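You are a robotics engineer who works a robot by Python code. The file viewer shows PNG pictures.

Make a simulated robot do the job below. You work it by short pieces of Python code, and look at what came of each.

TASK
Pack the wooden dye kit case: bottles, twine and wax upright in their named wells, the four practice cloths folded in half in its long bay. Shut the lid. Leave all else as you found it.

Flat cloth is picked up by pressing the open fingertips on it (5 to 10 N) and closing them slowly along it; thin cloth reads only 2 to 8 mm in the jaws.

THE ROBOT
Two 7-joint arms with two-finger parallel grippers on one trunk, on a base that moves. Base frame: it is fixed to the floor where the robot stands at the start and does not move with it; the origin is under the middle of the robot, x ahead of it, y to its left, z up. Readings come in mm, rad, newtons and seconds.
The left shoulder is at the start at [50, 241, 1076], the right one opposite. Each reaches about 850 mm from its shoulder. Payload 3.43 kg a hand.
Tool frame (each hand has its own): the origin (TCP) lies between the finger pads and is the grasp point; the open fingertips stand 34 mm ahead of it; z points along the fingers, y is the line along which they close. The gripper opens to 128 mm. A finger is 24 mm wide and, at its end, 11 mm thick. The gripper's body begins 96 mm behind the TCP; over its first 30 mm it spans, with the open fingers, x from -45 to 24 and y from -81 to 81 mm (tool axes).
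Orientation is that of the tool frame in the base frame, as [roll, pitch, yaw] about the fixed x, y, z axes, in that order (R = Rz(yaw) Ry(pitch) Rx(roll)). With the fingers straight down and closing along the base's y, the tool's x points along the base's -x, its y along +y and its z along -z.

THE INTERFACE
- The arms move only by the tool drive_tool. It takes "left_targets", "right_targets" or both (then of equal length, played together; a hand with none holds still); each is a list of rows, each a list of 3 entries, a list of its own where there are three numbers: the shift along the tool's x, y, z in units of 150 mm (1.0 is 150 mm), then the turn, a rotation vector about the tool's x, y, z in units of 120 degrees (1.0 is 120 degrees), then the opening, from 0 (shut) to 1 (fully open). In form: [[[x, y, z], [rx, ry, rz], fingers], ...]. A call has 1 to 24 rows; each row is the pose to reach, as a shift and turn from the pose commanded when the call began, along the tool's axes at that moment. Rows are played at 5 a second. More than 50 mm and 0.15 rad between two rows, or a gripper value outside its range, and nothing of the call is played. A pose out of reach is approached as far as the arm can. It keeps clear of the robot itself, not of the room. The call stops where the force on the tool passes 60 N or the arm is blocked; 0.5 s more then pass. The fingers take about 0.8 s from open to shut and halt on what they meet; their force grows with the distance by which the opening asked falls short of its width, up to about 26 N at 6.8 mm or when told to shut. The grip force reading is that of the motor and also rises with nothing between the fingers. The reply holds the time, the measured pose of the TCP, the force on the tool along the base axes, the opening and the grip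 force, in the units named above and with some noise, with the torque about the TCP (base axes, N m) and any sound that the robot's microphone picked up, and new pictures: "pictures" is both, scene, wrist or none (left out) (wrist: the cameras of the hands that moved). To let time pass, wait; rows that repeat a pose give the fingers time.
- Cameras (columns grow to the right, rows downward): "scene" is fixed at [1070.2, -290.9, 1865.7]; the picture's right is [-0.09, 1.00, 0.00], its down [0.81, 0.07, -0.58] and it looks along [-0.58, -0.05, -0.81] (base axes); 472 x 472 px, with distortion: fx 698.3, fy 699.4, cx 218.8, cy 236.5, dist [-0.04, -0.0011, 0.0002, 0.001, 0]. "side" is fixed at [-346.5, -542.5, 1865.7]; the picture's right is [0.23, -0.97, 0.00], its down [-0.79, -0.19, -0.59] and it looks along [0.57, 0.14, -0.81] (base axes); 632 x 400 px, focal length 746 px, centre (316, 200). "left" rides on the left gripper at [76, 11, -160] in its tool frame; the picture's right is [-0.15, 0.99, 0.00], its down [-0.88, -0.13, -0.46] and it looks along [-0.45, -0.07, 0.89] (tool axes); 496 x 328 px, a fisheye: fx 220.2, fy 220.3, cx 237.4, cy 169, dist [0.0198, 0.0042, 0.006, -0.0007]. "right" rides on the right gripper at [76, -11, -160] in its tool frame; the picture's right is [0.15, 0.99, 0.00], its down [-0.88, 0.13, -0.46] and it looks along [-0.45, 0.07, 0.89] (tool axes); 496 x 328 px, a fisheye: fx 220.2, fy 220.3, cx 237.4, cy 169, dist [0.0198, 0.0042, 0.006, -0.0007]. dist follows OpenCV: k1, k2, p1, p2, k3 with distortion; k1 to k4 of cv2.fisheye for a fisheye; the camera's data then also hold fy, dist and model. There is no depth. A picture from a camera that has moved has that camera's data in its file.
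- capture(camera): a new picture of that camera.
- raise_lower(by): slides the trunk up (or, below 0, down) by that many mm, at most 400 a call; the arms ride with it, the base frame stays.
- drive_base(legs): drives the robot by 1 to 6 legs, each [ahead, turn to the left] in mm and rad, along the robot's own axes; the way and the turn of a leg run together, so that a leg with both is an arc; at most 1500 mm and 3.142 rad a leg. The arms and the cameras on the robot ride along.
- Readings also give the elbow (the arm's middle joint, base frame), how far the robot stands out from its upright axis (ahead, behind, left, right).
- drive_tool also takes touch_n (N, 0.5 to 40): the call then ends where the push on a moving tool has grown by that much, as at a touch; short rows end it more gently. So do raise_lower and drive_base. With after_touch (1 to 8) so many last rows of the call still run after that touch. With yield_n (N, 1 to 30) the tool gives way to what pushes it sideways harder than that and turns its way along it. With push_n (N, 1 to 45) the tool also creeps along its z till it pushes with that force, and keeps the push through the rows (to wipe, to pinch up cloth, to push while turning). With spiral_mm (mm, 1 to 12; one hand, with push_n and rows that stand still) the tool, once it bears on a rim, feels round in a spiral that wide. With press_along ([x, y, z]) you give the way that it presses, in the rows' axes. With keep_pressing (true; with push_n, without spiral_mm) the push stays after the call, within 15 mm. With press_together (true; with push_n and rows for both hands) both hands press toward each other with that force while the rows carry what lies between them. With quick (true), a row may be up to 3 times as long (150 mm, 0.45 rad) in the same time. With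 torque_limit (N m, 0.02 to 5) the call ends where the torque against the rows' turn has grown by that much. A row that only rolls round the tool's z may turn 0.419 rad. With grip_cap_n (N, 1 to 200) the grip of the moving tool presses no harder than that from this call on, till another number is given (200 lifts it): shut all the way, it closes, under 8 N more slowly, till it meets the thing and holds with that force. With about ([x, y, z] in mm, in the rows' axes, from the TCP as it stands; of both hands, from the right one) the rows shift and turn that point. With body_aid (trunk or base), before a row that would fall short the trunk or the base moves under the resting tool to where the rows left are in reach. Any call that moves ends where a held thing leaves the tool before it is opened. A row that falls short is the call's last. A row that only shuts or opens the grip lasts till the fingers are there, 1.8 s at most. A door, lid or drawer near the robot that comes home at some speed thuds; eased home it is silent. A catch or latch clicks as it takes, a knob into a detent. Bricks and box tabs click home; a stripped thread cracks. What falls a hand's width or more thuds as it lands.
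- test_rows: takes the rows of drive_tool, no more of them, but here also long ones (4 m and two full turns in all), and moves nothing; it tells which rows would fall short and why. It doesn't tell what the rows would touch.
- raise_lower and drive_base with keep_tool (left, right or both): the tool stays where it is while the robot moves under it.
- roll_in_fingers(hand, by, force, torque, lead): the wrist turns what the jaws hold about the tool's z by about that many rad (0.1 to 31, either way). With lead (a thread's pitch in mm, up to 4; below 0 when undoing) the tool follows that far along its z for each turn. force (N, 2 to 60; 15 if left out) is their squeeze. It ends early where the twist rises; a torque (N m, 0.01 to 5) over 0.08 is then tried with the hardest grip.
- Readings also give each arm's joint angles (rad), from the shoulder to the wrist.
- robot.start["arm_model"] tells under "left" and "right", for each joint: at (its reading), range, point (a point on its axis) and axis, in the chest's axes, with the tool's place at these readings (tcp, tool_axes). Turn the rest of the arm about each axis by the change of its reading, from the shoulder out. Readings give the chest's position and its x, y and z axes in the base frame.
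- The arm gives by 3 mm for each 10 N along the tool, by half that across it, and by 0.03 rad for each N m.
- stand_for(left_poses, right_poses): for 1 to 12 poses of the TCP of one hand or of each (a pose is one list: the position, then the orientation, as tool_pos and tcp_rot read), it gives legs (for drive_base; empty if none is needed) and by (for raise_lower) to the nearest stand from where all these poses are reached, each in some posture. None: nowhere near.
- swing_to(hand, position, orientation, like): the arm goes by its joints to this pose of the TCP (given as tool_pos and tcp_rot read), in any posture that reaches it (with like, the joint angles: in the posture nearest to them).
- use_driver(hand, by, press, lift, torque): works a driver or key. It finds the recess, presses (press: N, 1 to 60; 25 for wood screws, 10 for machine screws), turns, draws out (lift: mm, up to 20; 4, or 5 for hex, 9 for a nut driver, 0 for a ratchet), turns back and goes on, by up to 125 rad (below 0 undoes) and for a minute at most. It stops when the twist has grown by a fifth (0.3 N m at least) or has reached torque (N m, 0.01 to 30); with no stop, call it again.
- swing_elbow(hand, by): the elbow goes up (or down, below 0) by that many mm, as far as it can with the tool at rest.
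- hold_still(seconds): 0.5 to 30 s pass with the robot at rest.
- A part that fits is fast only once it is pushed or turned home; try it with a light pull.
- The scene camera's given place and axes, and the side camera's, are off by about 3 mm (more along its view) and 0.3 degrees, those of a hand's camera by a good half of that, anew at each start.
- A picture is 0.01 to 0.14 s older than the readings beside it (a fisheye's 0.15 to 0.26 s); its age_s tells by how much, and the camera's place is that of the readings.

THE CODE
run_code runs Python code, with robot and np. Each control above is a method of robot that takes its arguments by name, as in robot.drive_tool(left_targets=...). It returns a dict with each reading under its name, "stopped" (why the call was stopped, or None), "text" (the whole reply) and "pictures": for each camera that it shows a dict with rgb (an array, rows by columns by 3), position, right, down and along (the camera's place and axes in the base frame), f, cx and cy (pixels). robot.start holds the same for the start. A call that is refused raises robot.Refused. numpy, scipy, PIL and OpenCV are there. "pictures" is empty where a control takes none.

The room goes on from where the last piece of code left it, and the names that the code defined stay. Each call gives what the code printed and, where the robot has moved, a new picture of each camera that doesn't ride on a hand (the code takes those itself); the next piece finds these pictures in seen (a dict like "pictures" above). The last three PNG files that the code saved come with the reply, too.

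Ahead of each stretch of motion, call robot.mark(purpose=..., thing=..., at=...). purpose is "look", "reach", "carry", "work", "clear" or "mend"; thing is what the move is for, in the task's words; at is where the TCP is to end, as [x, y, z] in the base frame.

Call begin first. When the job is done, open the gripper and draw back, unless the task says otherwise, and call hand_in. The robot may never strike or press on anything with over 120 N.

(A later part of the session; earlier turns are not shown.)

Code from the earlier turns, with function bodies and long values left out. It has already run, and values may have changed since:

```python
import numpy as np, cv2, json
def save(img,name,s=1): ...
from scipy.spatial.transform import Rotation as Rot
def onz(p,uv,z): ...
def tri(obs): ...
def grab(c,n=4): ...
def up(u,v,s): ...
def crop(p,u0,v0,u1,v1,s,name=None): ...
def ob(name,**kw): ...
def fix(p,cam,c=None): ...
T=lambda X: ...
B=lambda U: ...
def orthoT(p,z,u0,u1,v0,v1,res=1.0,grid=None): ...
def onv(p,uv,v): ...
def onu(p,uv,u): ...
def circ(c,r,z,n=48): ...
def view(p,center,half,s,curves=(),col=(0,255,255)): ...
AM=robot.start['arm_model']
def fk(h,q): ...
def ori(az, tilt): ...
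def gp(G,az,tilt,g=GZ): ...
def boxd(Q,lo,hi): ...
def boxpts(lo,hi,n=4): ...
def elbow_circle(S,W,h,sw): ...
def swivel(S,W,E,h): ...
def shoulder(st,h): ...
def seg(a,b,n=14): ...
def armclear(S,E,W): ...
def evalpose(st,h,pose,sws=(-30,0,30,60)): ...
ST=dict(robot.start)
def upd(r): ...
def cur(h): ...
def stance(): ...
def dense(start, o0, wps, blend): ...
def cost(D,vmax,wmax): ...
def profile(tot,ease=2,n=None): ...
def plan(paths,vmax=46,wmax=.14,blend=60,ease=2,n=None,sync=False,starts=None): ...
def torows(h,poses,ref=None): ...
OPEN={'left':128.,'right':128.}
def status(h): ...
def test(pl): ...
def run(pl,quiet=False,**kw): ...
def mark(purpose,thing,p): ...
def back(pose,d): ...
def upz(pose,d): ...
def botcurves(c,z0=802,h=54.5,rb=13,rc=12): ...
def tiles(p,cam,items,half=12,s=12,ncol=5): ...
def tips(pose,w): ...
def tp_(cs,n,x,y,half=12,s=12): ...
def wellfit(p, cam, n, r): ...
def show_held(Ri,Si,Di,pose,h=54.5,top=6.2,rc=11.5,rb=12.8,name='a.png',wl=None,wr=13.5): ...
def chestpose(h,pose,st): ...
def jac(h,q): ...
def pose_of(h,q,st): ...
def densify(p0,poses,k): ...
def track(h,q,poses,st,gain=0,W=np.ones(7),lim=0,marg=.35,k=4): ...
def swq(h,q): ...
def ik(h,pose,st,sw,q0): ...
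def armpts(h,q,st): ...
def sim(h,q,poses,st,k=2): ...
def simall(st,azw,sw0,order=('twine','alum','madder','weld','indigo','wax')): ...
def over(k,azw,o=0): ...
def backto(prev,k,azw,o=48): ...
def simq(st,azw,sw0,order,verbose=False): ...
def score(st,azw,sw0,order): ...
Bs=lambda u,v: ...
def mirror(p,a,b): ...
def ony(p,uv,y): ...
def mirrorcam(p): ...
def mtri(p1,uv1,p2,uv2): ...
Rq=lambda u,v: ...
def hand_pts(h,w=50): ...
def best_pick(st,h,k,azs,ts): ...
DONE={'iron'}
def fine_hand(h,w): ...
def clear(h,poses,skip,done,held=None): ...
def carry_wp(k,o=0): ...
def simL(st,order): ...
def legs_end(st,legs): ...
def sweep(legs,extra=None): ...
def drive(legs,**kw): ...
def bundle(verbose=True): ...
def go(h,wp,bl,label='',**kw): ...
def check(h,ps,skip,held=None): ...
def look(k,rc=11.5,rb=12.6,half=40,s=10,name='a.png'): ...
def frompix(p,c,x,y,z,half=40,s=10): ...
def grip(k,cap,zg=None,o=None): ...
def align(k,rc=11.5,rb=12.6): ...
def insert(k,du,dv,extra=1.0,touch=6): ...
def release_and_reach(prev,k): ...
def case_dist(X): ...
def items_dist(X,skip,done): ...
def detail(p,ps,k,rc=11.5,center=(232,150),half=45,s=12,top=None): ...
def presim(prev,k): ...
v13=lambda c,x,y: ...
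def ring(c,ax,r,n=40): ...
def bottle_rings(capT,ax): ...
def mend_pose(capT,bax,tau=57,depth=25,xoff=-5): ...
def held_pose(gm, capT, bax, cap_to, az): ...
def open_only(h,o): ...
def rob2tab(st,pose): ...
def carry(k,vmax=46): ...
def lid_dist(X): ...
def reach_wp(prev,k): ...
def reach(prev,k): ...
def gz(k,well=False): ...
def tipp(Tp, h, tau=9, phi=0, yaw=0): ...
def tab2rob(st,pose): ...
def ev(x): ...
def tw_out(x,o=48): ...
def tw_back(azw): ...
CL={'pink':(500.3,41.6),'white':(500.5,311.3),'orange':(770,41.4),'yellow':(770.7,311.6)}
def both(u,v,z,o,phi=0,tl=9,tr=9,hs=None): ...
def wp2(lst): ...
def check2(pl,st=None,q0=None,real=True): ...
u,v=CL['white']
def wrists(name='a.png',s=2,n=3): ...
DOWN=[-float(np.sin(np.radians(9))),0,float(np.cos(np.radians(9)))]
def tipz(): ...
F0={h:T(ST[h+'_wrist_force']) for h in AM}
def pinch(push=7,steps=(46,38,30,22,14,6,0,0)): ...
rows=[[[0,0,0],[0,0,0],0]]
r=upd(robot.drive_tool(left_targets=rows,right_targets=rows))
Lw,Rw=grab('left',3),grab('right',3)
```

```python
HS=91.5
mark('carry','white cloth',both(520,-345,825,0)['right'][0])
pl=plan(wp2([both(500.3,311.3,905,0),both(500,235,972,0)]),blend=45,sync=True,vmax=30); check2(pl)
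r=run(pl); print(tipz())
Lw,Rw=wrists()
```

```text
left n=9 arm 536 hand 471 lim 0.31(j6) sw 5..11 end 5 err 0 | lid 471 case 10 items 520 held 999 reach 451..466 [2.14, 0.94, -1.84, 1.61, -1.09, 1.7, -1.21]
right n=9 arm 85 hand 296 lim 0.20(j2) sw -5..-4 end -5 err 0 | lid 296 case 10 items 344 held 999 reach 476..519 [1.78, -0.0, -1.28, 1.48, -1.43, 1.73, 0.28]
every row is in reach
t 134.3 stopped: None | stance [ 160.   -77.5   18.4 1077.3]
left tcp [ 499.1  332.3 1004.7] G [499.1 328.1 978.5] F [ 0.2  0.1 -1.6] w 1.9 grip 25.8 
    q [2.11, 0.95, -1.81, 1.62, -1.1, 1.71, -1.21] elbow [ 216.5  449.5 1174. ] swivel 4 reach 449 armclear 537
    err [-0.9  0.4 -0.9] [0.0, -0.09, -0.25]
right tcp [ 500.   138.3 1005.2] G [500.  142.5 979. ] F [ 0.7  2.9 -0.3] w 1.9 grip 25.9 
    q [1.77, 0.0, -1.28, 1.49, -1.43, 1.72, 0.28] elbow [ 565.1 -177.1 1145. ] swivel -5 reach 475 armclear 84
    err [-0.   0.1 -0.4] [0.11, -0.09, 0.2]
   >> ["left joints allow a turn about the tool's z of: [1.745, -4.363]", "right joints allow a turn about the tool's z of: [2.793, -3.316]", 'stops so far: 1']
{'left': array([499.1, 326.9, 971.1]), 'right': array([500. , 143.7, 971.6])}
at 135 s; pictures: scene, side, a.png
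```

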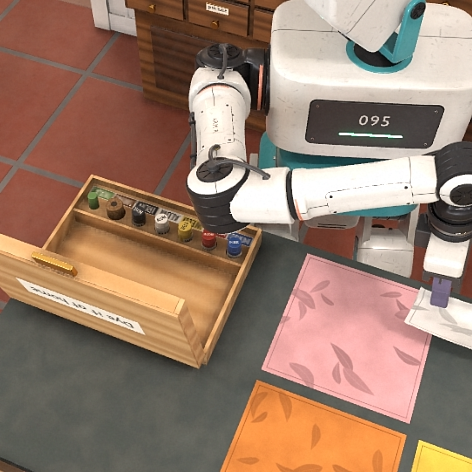

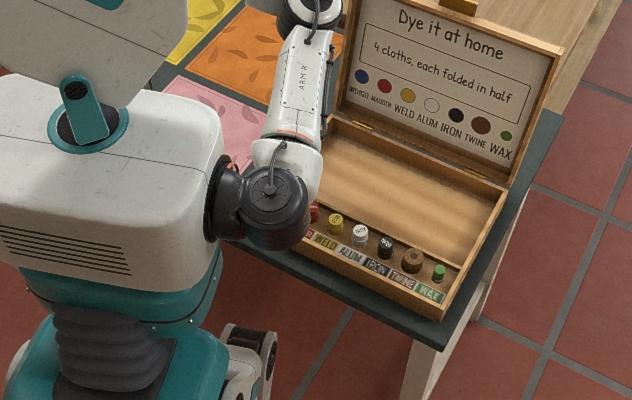

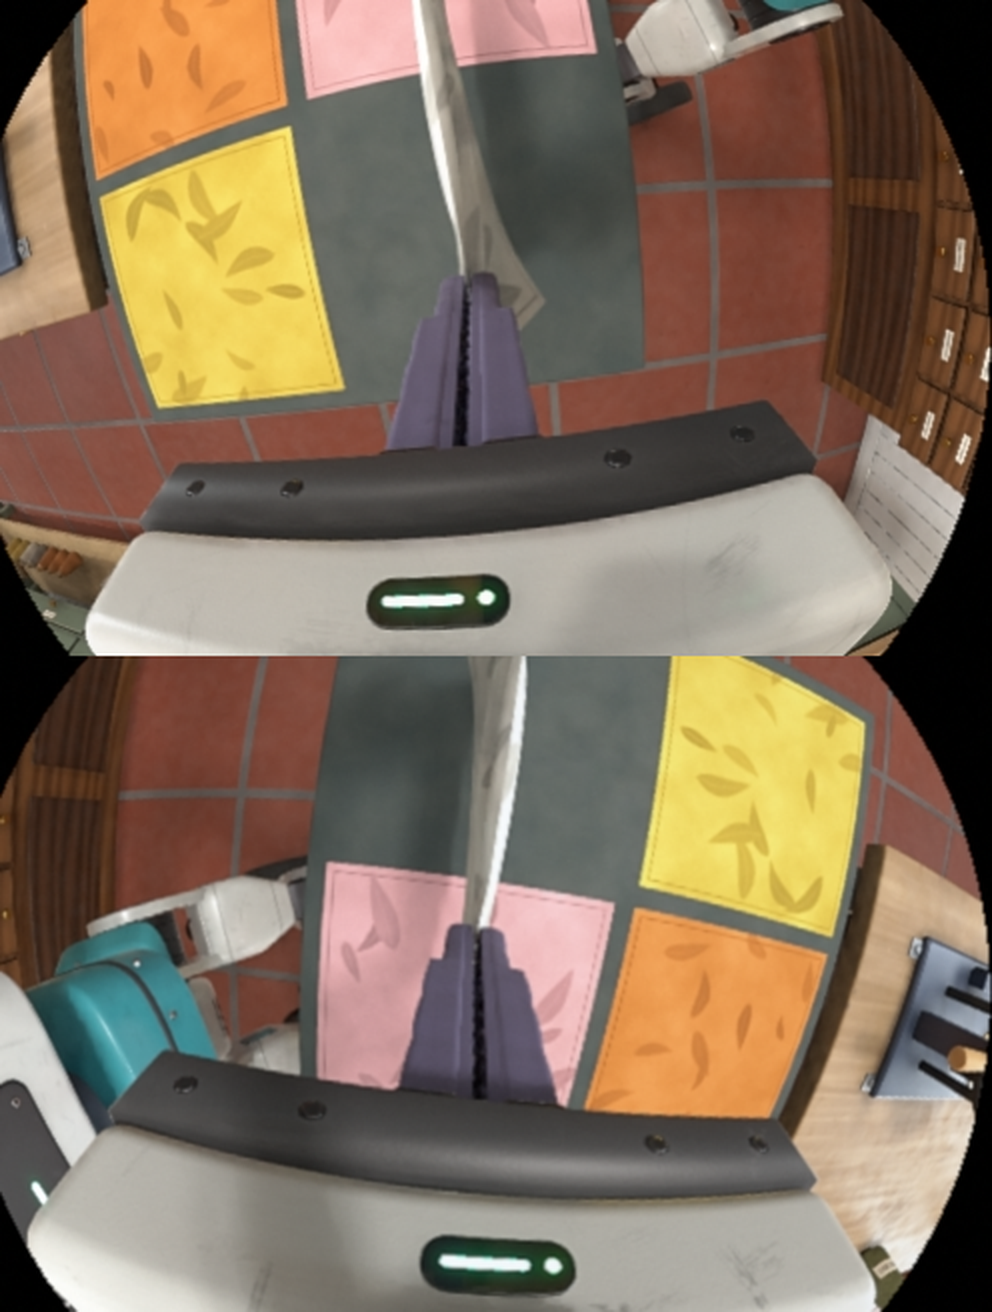

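```python
legs=[[0,float(np.radians(-1-stance()[2]))]]; o=sweep(legs)
r=drive(legs)
pl=plan(wp2([both(585,-150,975,0,4),both(612,-345,968,0,8),both(622,-345,925,0,10)]),blend=[80,25],sync=True,vmax=38); check2(pl)
```

```text
sweep (hand-lid, hand-other, arm-lid) {'left': array([314., 169., 373.]), 'right': array([160., 169.,  84.])} body reaches u=320 end [160.  -77.5  -1. ]
t 136.2 stopped: None | stance [ 159.9  -77.2   -1.3 1077.3] stands out [530.0, 280.0, 550.0, 300.0]
   >> ['stops so far: 1']
left n=15 arm 97 hand 23 lim 0.19(j2) sw 5..31 end 31 err 0 | lid 31 case 79 items 167 held 999 reach 418..536 [2.04, -0.21, -1.81, 1.17, -1.14, 1.27, -0.25]
right n=15 arm 97 hand 23 lim 0.17(j6) sw -17..-5 end -14 err 0 | lid 31 case 79 items 157 held 999 reach 397..468 [1.55, 1.21, -1.19, 1.76, -1.46, 1.7, -1.03]
every row is in reach
at 136 s; pictures: scene, side
```

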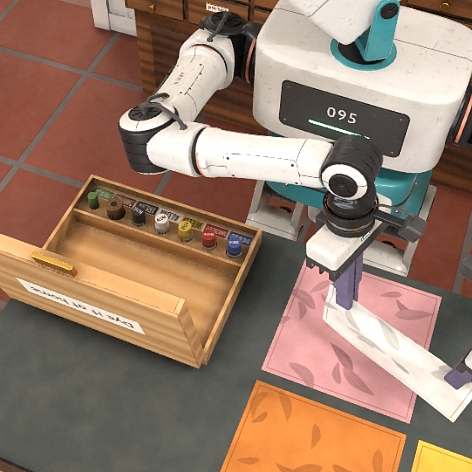

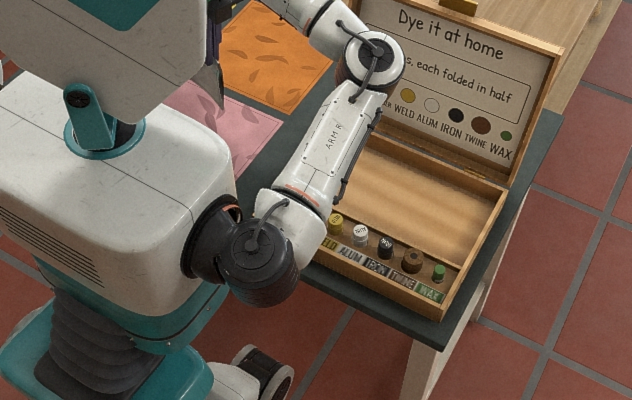

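```python
def cpose(u,v,z,phi=0,yaw=0): return (np.array([u,v,z],float),Rot.from_euler('z',yaw,degrees=True).as_matrix()@Rot.from_euler('y',-phi,degrees=True).as_matrix())
def centre():
    t={h:cur(h)[0]+34*cur(h)[1][:,2] for h in AM}; y=t['left']-t['right']; y/=np.linalg.norm(y)
    z=-(cur('left')[1][:,2]+cur('right')[1][:,2]); z-=y*(z@y); z/=np.linalg.norm(z)
    return ((t['left']+t['right'])/2,np.stack([np.cross(y,z),y,z],1))
def pair(wps,blend=40,vmax=38,wmax=.1,ease=2,c0=None,poses=None):
    # wps: (u,v,z,phi,opening); the two hands keep their places relative to each other
    c0=c0 or centre(); poses=poses or {h:cur(h) for h in AM}
    off={h:(c0[1].T@(poses[h][0]-c0[0]),c0[1].T@poses[h][1]) for h in AM}
    ps=plan({'left':[(*cpose(*w[:4]),w[4]) for w in wps]},blend=blend,vmax=vmax,wmax=wmax,ease=ease,starts={'left':c0})['left']
    return {h:[(p+R@off[h][0],R@off[h][1],o) for p,R,o in ps] for h in AM}
BAYV=-345.
pl=pair([(585,-150,975,4,0),(610,BAYV,966,8,0),(622,BAYV,925,10,0)],blend=[80,25]); check2(pl)
r=run(pl); print(tipz())
Lw,Rw=wrists()
```

```text
left n=15 arm 97 hand 23 lim 0.19(j2) sw 5..31 end 31 err 0 | lid 31 case 79 items 167 held 999 reach 418..534 [2.04, -0.21, -1.81, 1.17, -1.14, 1.27, -0.25]
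right n=15 arm 97 hand 23 lim 0.17(j6) sw -17..-5 end -14 err 0 | lid 31 case 79 items 156 held 999 reach 397..468 [1.55, 1.21, -1.19, 1.76, -1.46, 1.7, -1.03]
every row is in reach
t 140.5 stopped: None | stance [ 159.9  -77.5   -1.3 1076.8]
left tcp [ 615.4 -249.1  957.6] G [ 619.9 -253.2  931.8] F [-0.6  0.9  0.1] w 1.9 grip 25.8 
    q [2.03, -0.2, -1.8, 1.17, -1.16, 1.28, -0.25] elbow [ 484.4   74.3 1206.1] swivel 29 reach 531 armclear 97
    err [-0.8 -1.  -0.5] [-0.1, 0.11, -0.16]
right tcp [ 616.  -442.2  957.8] G [ 620.6 -438.   932. ] F [0.9 1.7 1.1] w 1.9 grip 26.1 
    q [1.54, 1.21, -1.18, 1.77, -1.46, 1.7, -1.03] elbow [ 323.5 -606.  1081. ] swivel -14 reach 418 armclear 97
    err [-0.2 -0.1 -0.3] [-0.19, -0.18, 0.22]
   >> ["left joints allow a turn about the tool's z of: [2.793, -1.571]", "right joints allow a turn about the tool's z of: [4.014, -1.92]", 'stops so far: 1']
{'left': array([ 621.2, -254.4,  924.5]), 'right': array([ 621.9, -436.8,  924.7])}
at 141 s; pictures: scene, side, a.png
```

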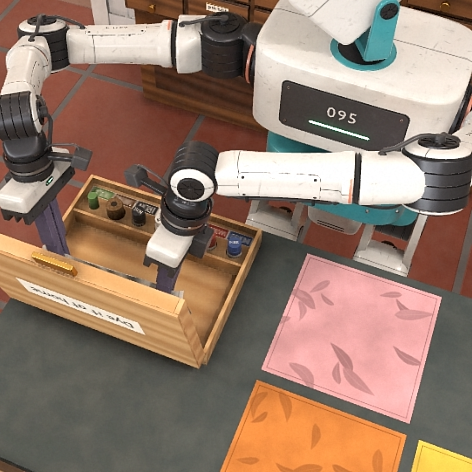

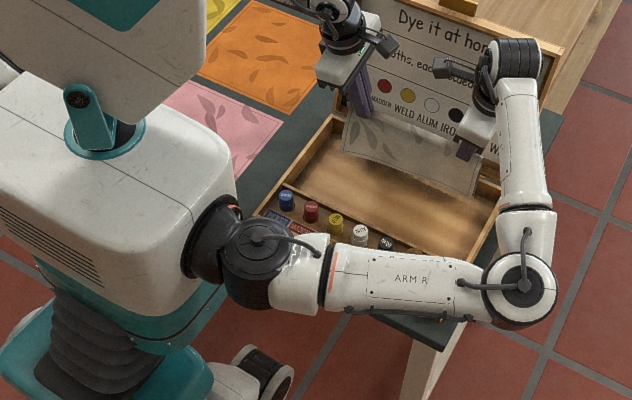

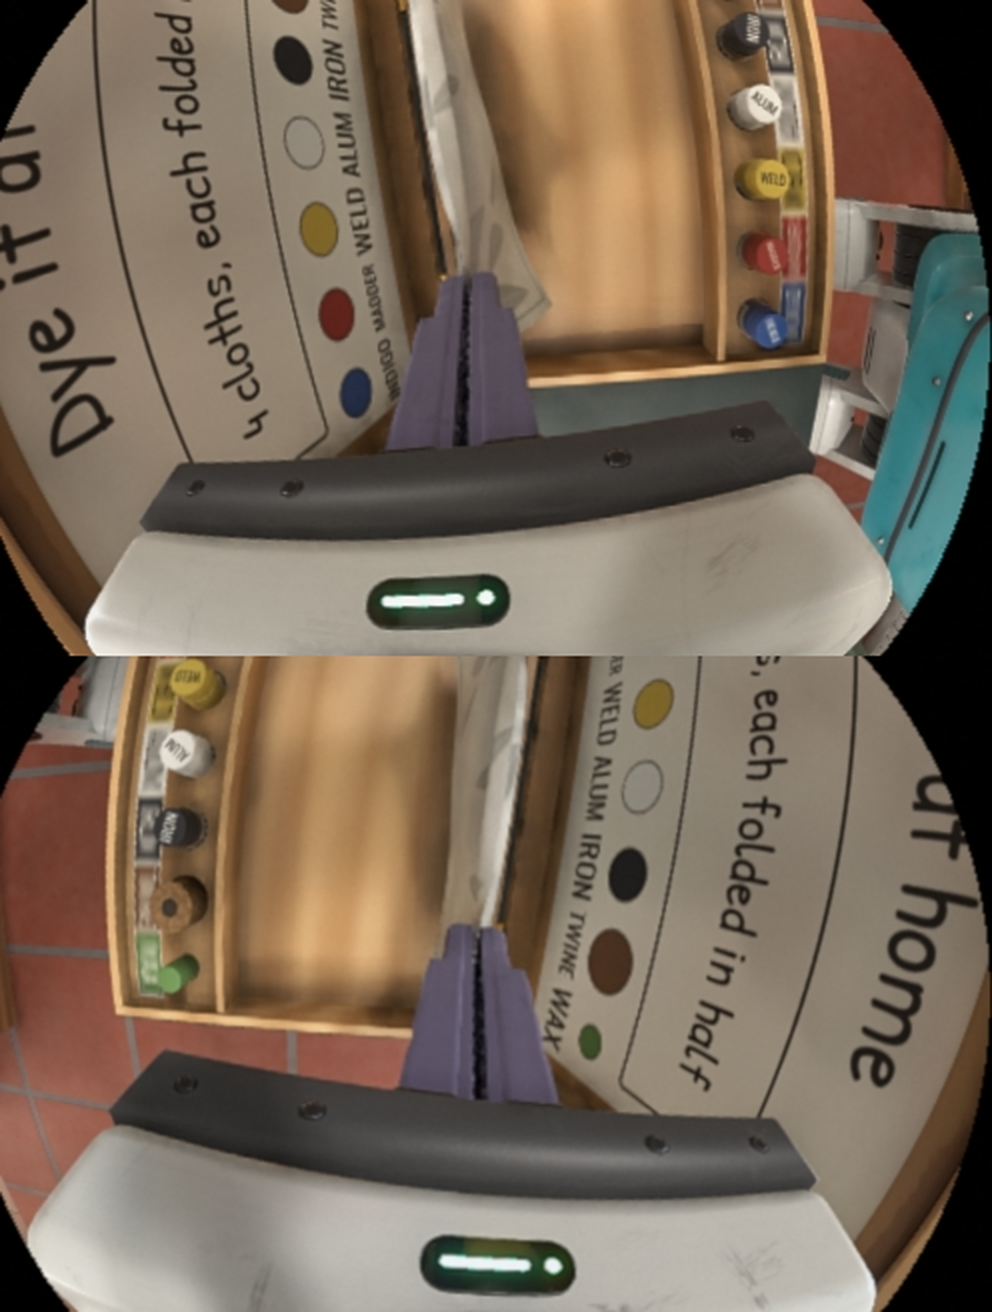

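```python
Dc=grab('side',5); Sc=grab('scene',5)
crop(Dc,320,80,500,220,7,'a.png'); crop(Lw,200,60,310,190,7,'b.png'); crop(Sc,20,220,220,330,6,'c.png')
```

```text
at 141 s; pictures: a.png, b.png, c.png
```

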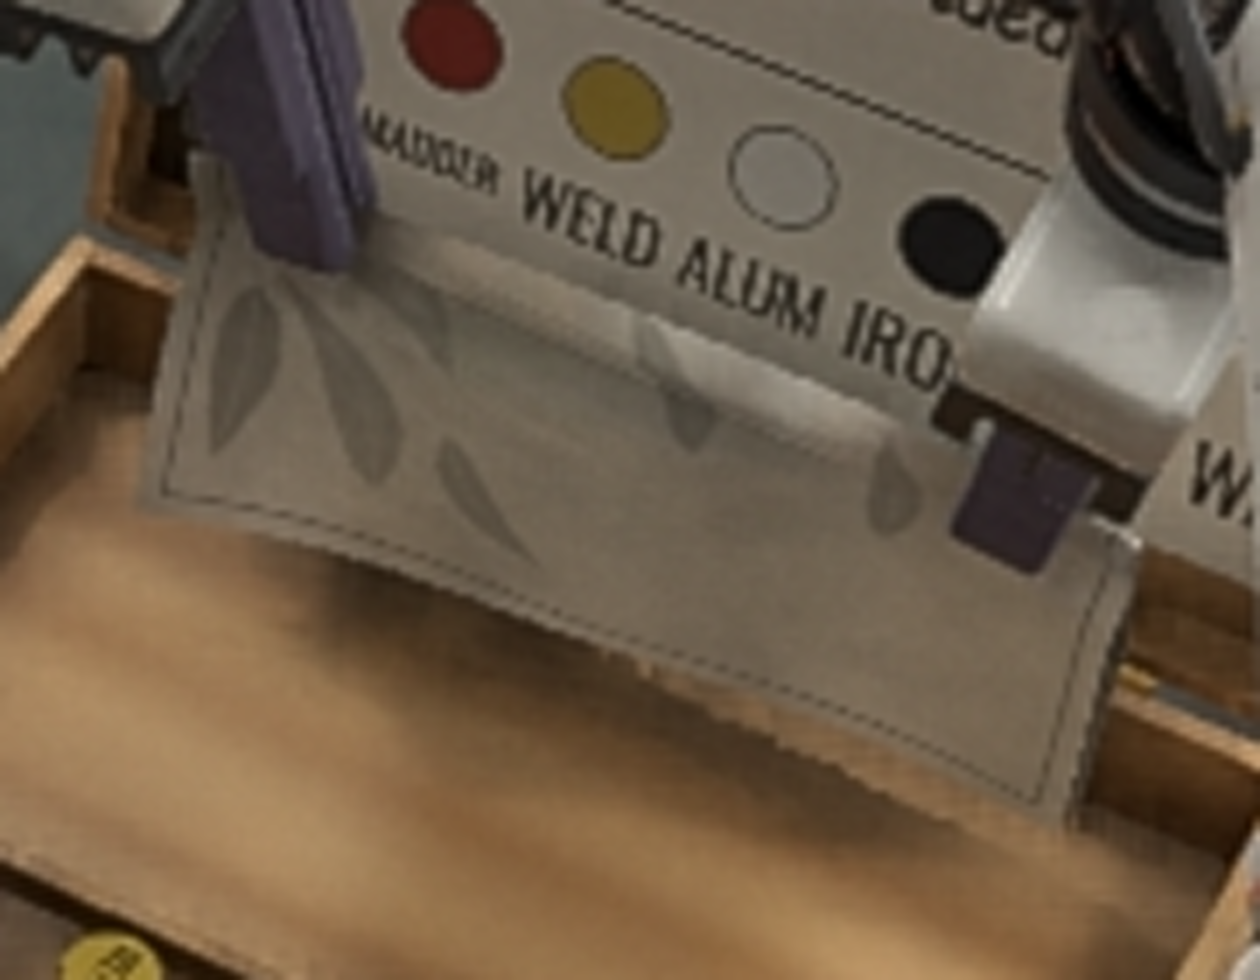

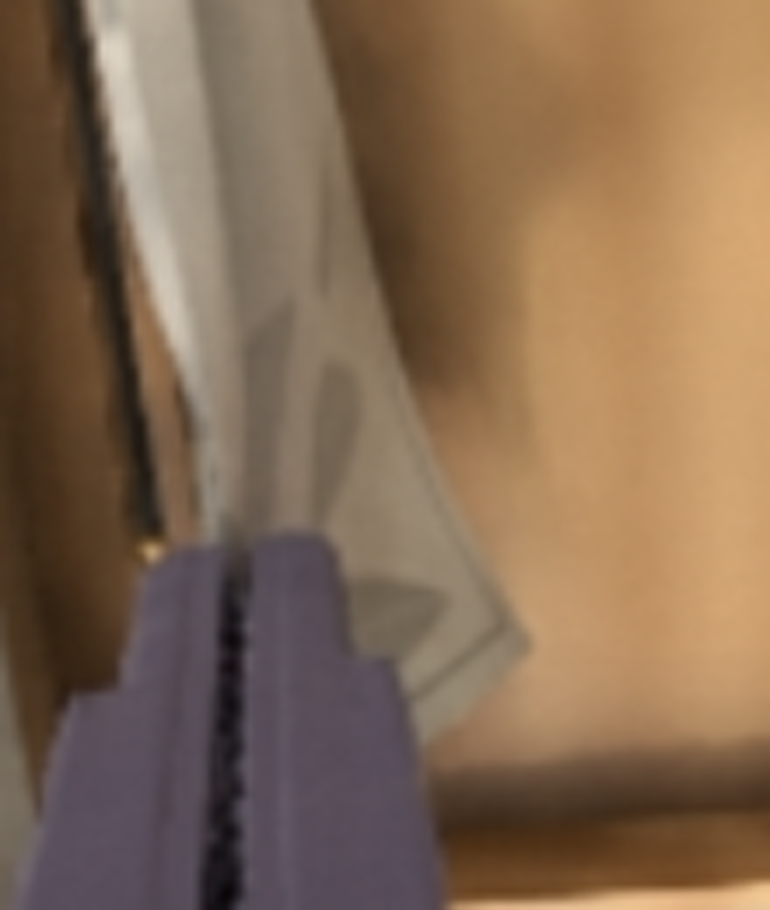

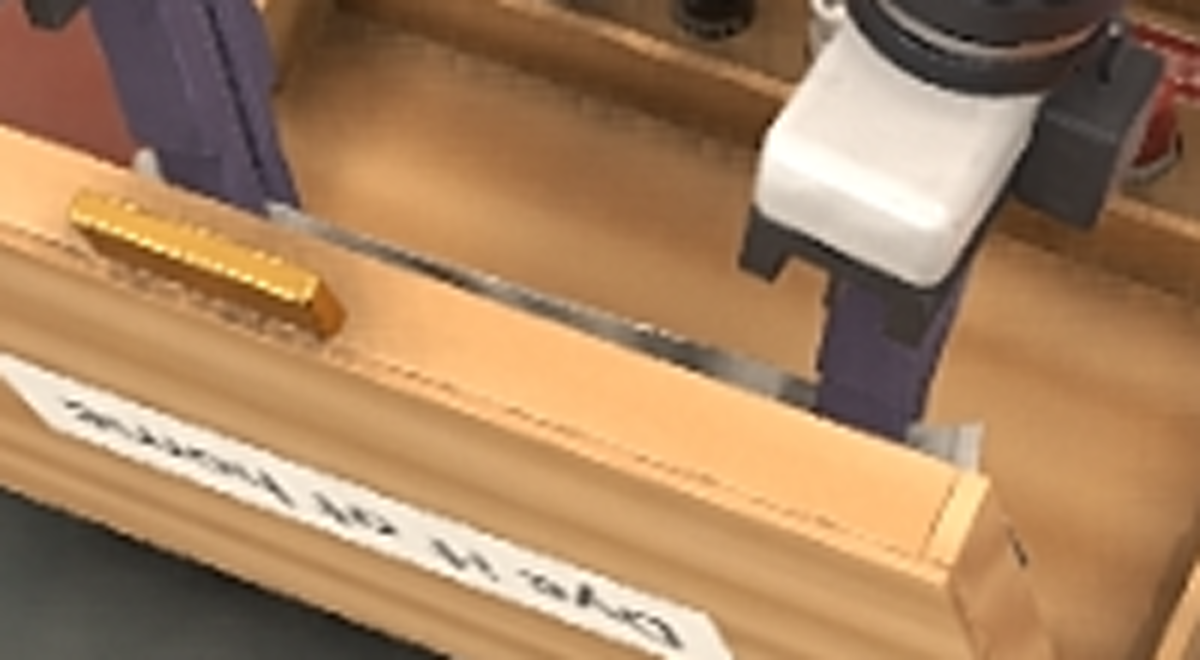

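```python
X,e=tri([(fix(Dc,'side'),[320+up(137,509,7)[0],80+up(137,509,7)[1]]),(fix(Lw,'left'),[200+up(532,648,7)[0],60+up(532,648,7)[1]])]); print(T(X),e)
for a in[(1063,835),(600,650)]:
    for z in(824,828): print(a,T(onz(fix(Dc,'side'),[320+up(*a,7)[0],80+up(*a,7)[1]],z)))
print(onu(fix(Dc,'side'),[320+up(1140,542,7)[0],80+up(1140,542,7)[1]],618),onu(fix(Dc,'side'),[320+up(700,330,7)[0],80+up(700,330,7)[1]],625))
```

```text
[ 589.1 -223.9  832.2] [0.6, 0.6]
(1063, 835) [ 620.  -470.2  824. ]
(1063, 835) [ 617.  -470.7  828. ]
(600, 650) [ 614.2 -345.5  824. ]
(600, 650) [ 611.2 -346.5  828. ]
[ 618.  -468.9  939.6] [ 625.  -353.8  940. ]
at 141 s; pictures: none, as the robot has not moved
```

```python
mark('work','white cloth',both(526,-345,823,0,18)['right'][0])
pl=pair([(632,BAYV,908,11,0),(608,BAYV,899,13,0),(585,BAYV,888,15,0),(566,BAYV,873,16,0)],blend=10,vmax=14,ease=1); check2(pl)
r=run(pl,quiet=True); print(tipz())
Lw,Rw=wrists(); Dc=grab('side',4); crop(Dc,300,80,520,260,5,'b.png')
```

```text
left n=8 arm 88 hand 15 lim 0.19(j2) sw 29..36 end 36 err 0 | lid 25 case 58 items 93 held 999 reach 469..531 [2.08, -0.2, -1.87, 1.52, -1.33, 1.09, 0.1]
right n=8 arm 89 hand 15 lim 0.33(j6) sw -14..-6 end -6 err 0 | lid 26 case 59 items 91 held 999 reach 333..418 [1.41, 1.51, -1.22, 2.12, -1.5, 1.42, -0.99]
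every row is in reach
   >> ["left joints allow a turn about the tool's z of: [3.142, -1.047]", "right joints allow a turn about the tool's z of: [3.84, -1.92]", 'stops so far: 1']
{'left': array([ 566.4, -253.1,  873.1]), 'right': array([ 566.1, -436.4,  873.1])}
at 143 s; pictures: scene, side, a.png, b.png
```

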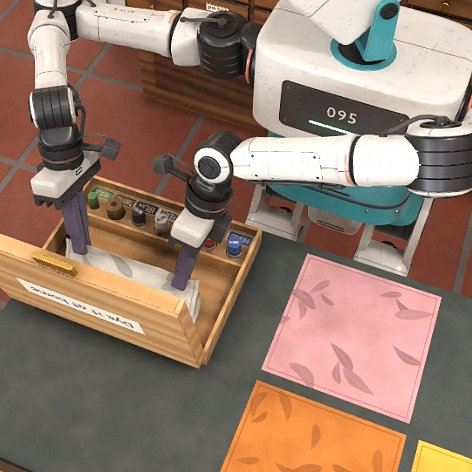

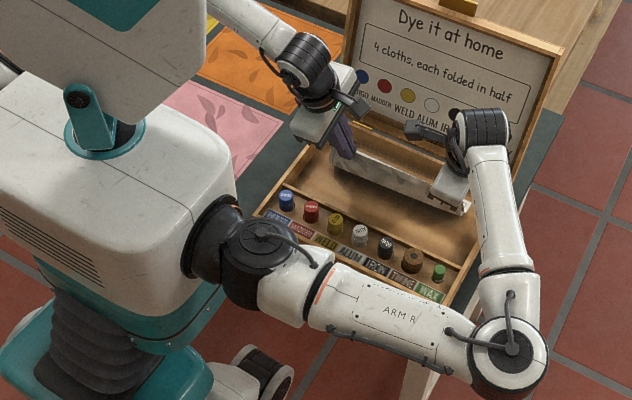

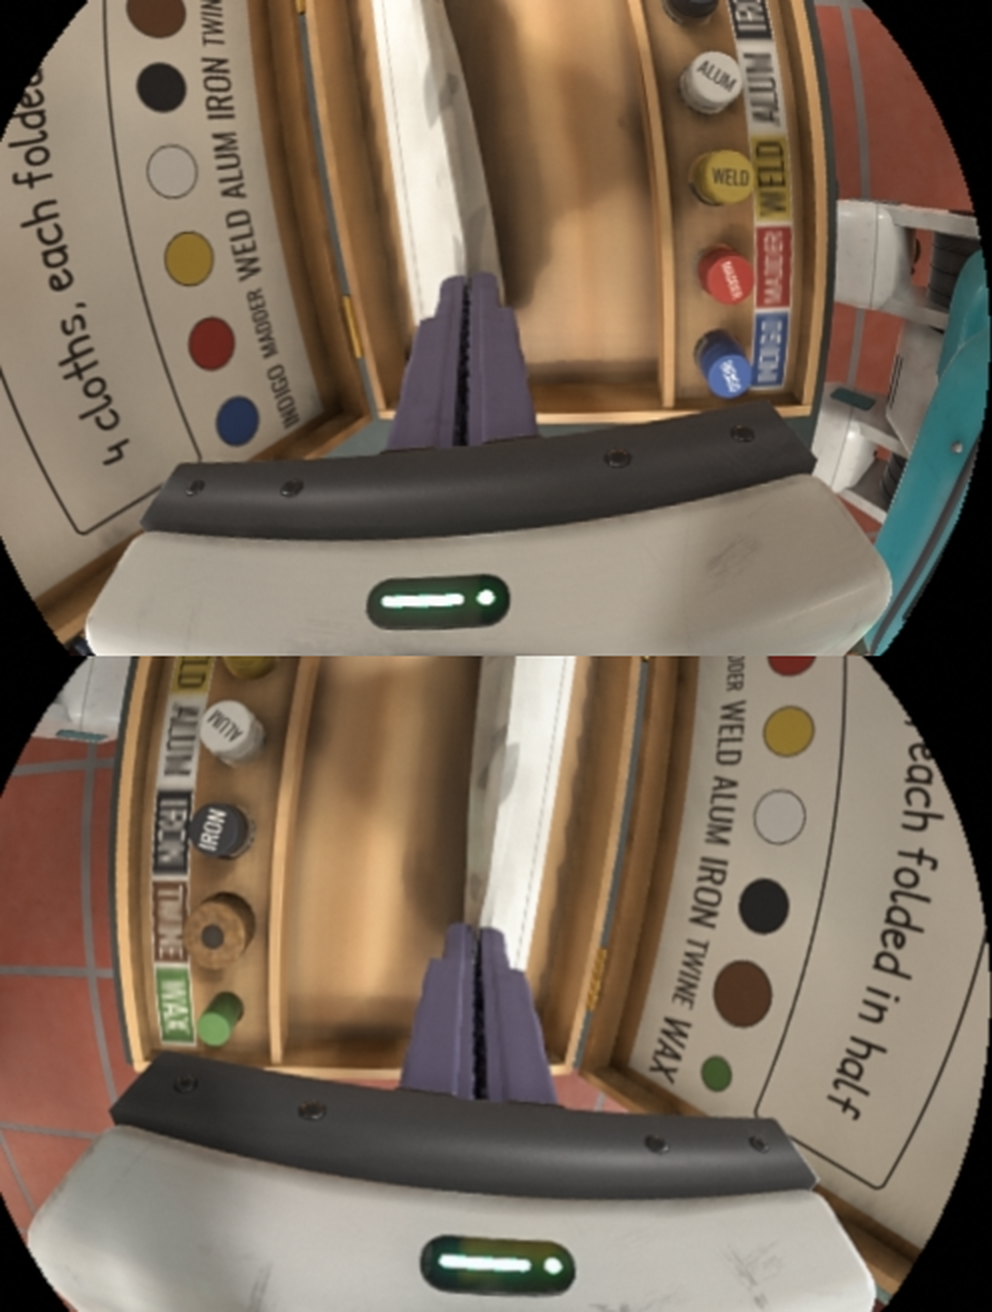

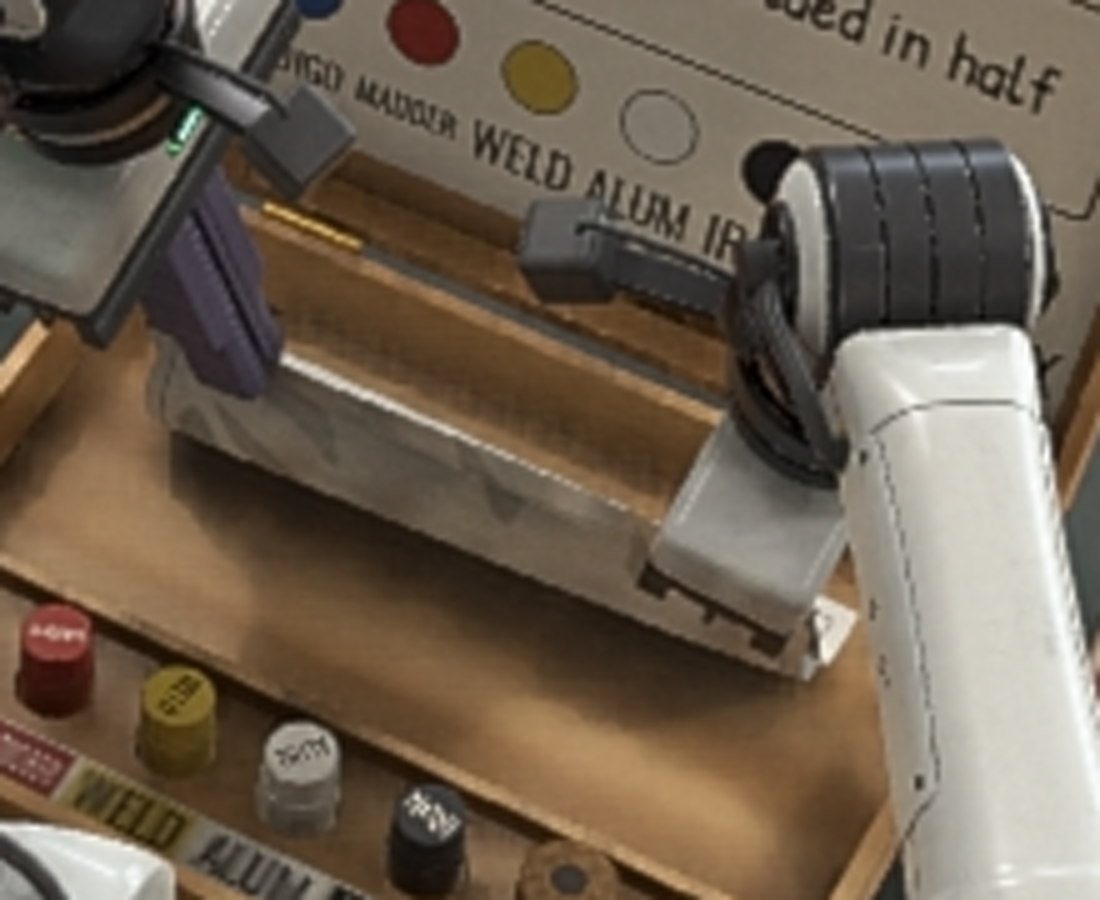

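```python
Sc=grab('scene',4)
save(np.hstack([orthoT(fix(Lw,'left'),809.5,460,660,-520,-170,.5,20),orthoT(fix(Rw,'right'),809.5,460,660,-520,-170,.5,20)]),'a.png'); crop(Sc,40,220,230,340,6,'b.png')
```

```text
at 143 s; pictures: a.png, b.png
```

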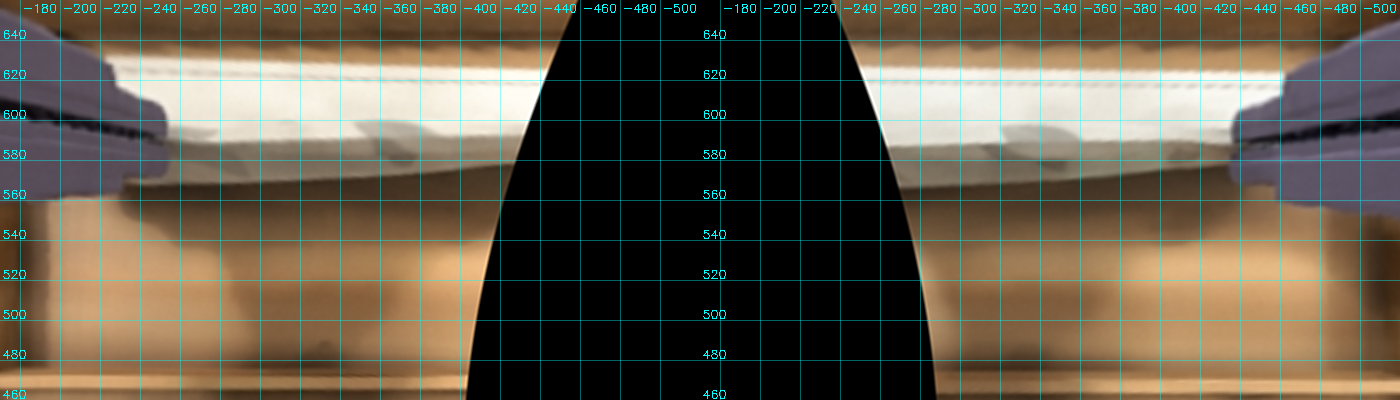

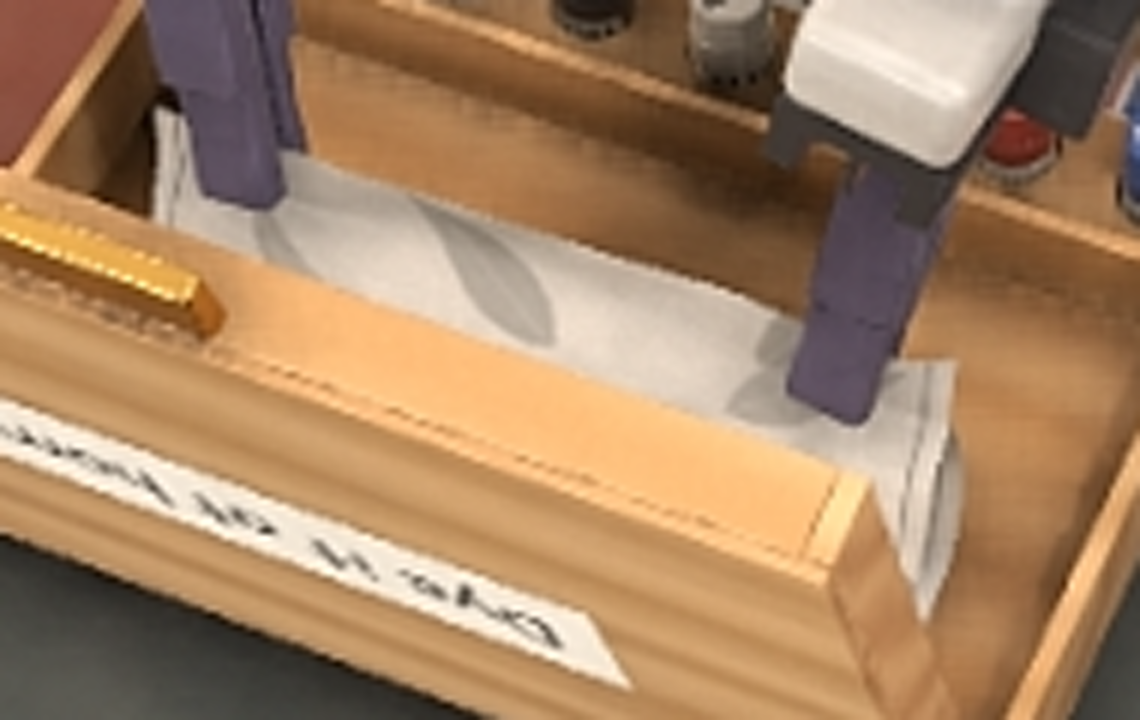

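```python
pl=pair([(545,BAYV,852,17,0),(526,BAYV,824,19,0)],blend=15,vmax=14,ease=1); check2(pl)
print(clear('left',[(*pl['left'][-1][:2],30)],set(),DONE))
r=run(pl,quiet=True); print(tipz(),{h:T(ST[h+'_wrist_force']) for h in AM})
def open_both(o):
    rows=[[[0,0,0],[0,0,0],o/128]]; r=upd(robot.drive_tool(left_targets=rows,right_targets=rows)); OPEN.update(left=o,right=o); print('t',r['clock'],r['stopped'],[ST[h+'_gripper_width'] for h in AM]); return r
mark('clear','white cloth',both(515,-345,900,0,10)['right'][0])
r=open_both(28)
Lw,Rw=wrists(); Sc=grab('scene',4); crop(Sc,40,200,250,340,6,'b.png')
```

```text
left n=6 arm 162 hand 72 lim 0.11(j2) sw 39..43 end 43 err 0 | lid 84 case 12 items 35 held 999 reach 435..464 [2.12, -0.29, -1.96, 1.69, -1.46, 0.96, 0.38]
right n=6 arm 162 hand 72 lim 0.21(j4) sw -6..2 end 2 err 0 | lid 84 case 12 items 33 held 999 reach 285..330 [1.29, 1.7, -1.32, 2.3, -1.6, 1.17, -1.0]
every row is in reach
lid 104 case 7 items 20 held 999
   >> ["left joints allow a turn about the tool's z of: [3.316, -2.269]", "right joints allow a turn about the tool's z of: [3.84, -1.92]", 'stops so far: 1']
{'left': array([ 525.6, -253.2,  824.1]), 'right': array([ 526. , -436.3,  824. ])} {'left': array([ 0.7, -0.4,  0.1]), 'right': array([0.4, 1.8, 0.9])}
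t 145.7 None [27.9, 27.9]
at 146 s; pictures: scene, side, a.png, b.png
```

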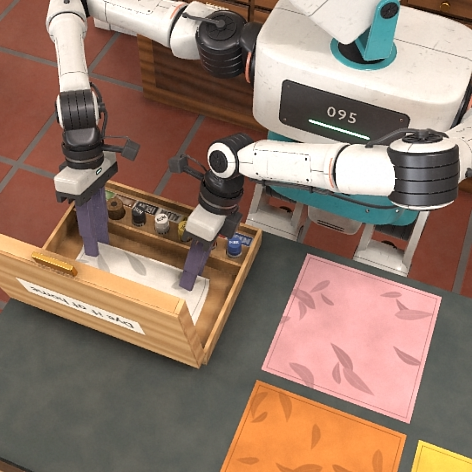

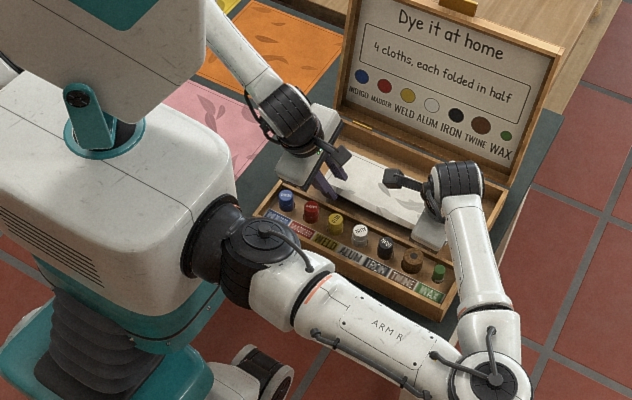

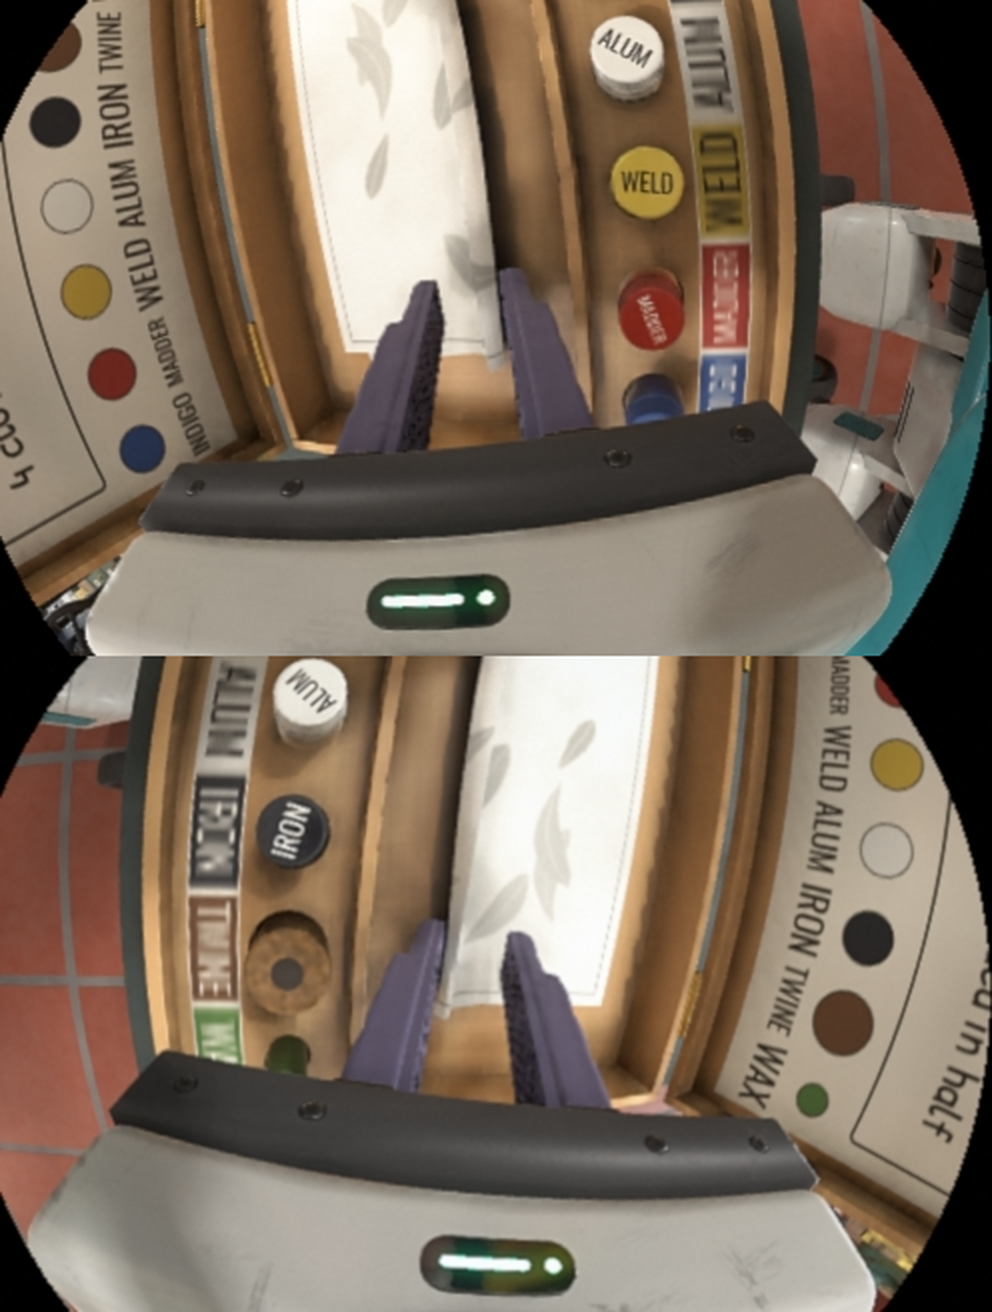

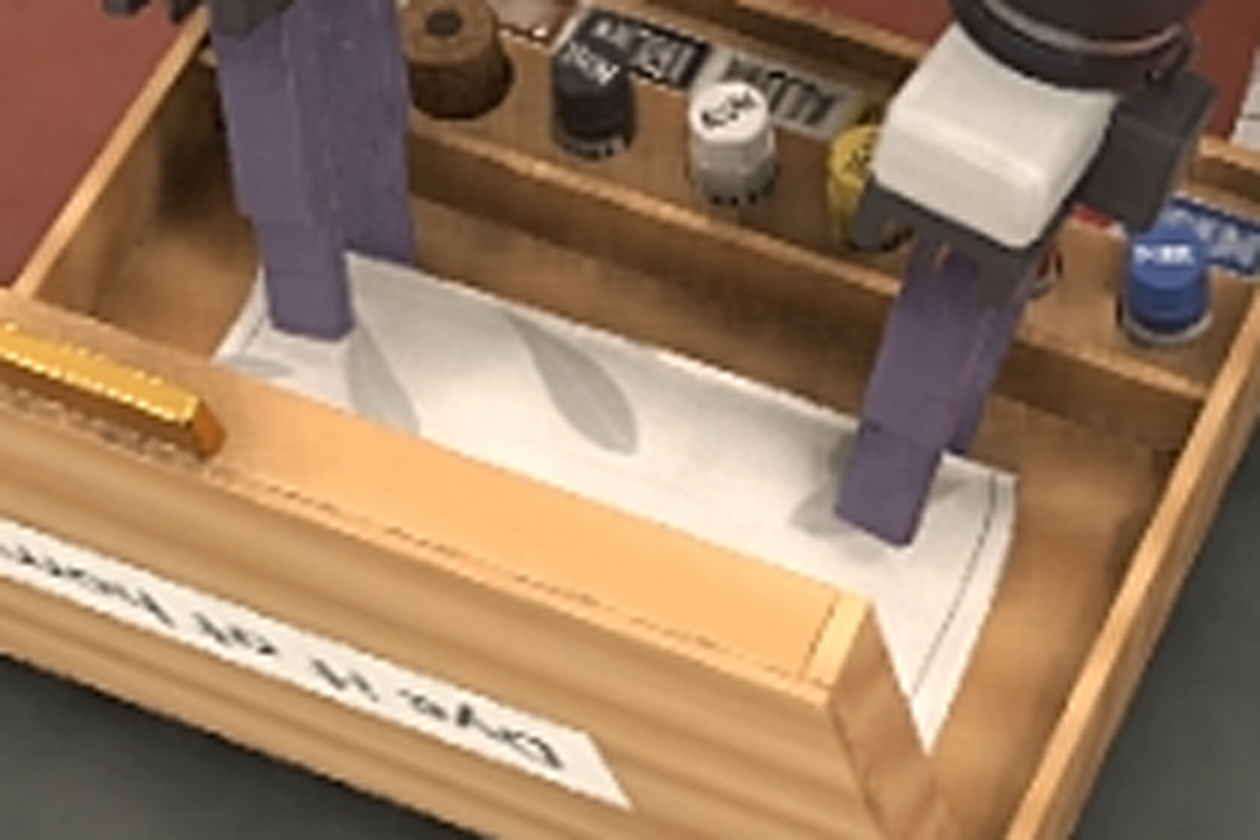

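```python
r=upd(robot.capture(camera='side')); print(r['clock'],stance(),tipz(),OPEN,DONE); status('left'); status('right')
u,v=CL['pink']
def out_and_to(u,v,z0,via):
    c0=centre(); x=c0[0][0]
    return pair([(x-8,BAYV,z0+22,17,28),(x-2,BAYV+5,z0+62,12,34)]+via+[(u,v,850,0,54),(u,v,808,0,54)],blend=[10,25]+[80]*len(via)+[22],vmax=40)
pl=out_and_to(u,v,824,[(560,-130,900,4,54)]); check2(pl)
```

```text
Traceback (most recent call last):
  File "code80", line 2, in <module>
    r=upd(robot.capture(camera='side')); print(r['clock'],stance(),tipz(),OPEN,DONE); status('left'); status('right')
                                               ~^^^^^^^^^
KeyError: 'clock'
at 146 s; pictures: none, as the robot has not moved
```

```python
print(ST['clock'],stance(),tipz(),OPEN,DONE); status('left'); status('right')
u,v=CL['pink']
def out_and_to(u,v,z0,via):
    c0=centre(); x=c0[0][0]
    return pair([(x-8,BAYV,z0+22,17,28),(x-2,BAYV+5,z0+62,12,34)]+via+[(u,v,850,0,54),(u,v,808,0,54)],blend=[10,25]+[80]*len(via)+[22],vmax=40)
pl=out_and_to(u,v,824,[(560,-130,900,4,54)]); check2(pl)
```

```text
145.7 (np.float64(159.99702828828964), np.float64(-77.45767191774004), np.float64(-1.3421712343772862), np.float64(1077.9)) {'left': array([ 525.7, -253.3,  823.9]), 'right': array([ 526. , -436.2,  823.8])} {'left': 28, 'right': 28} {'indigo', 'madder', 'alum', 'twine', 'iron', 'wax', 'weld'}
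left tcp [ 514.8 -248.   855.7] G [ 523.3 -252.1  830.9] F [ 0.7 -0.4  0. ] w 27.9 grip 0.0 
    q [2.03, -0.26, -1.9, 1.69, -1.54, 1.06, 0.38] elbow [ 479.8   58.3 1203. ] swivel 36 reach 435 armclear 201
right tcp [ 515.  -441.5  855.5] G [ 523.6 -437.4  830.8] F [1.5 1.1 1.6] w 27.9 grip 0.1 
    q [1.28, 1.7, -1.31, 2.31, -1.62, 1.17, -0.98] elbow [ 179.  -629.1 1089. ] swivel 3 reach 283 armclear 201
left n=15 arm 163 hand 91 lim 0.16(j2) sw 8..35 end 10 err 0 | lid 91 case 6 items 21 held 999 reach 285..442 [1.95, 1.15, -2.0, 2.3, -1.45, 1.27, -0.46]
right n=15 arm 122 hand 74 lim 0.21(j4) sw -12..1 end -10 err 0 | lid 74 case 6 items 19 held 999 reach 284..374 [1.42, 0.27, -1.44, 1.96, -1.68, 1.55, 0.09]
every row is in reach
at 146 s; pictures: scene, side
```

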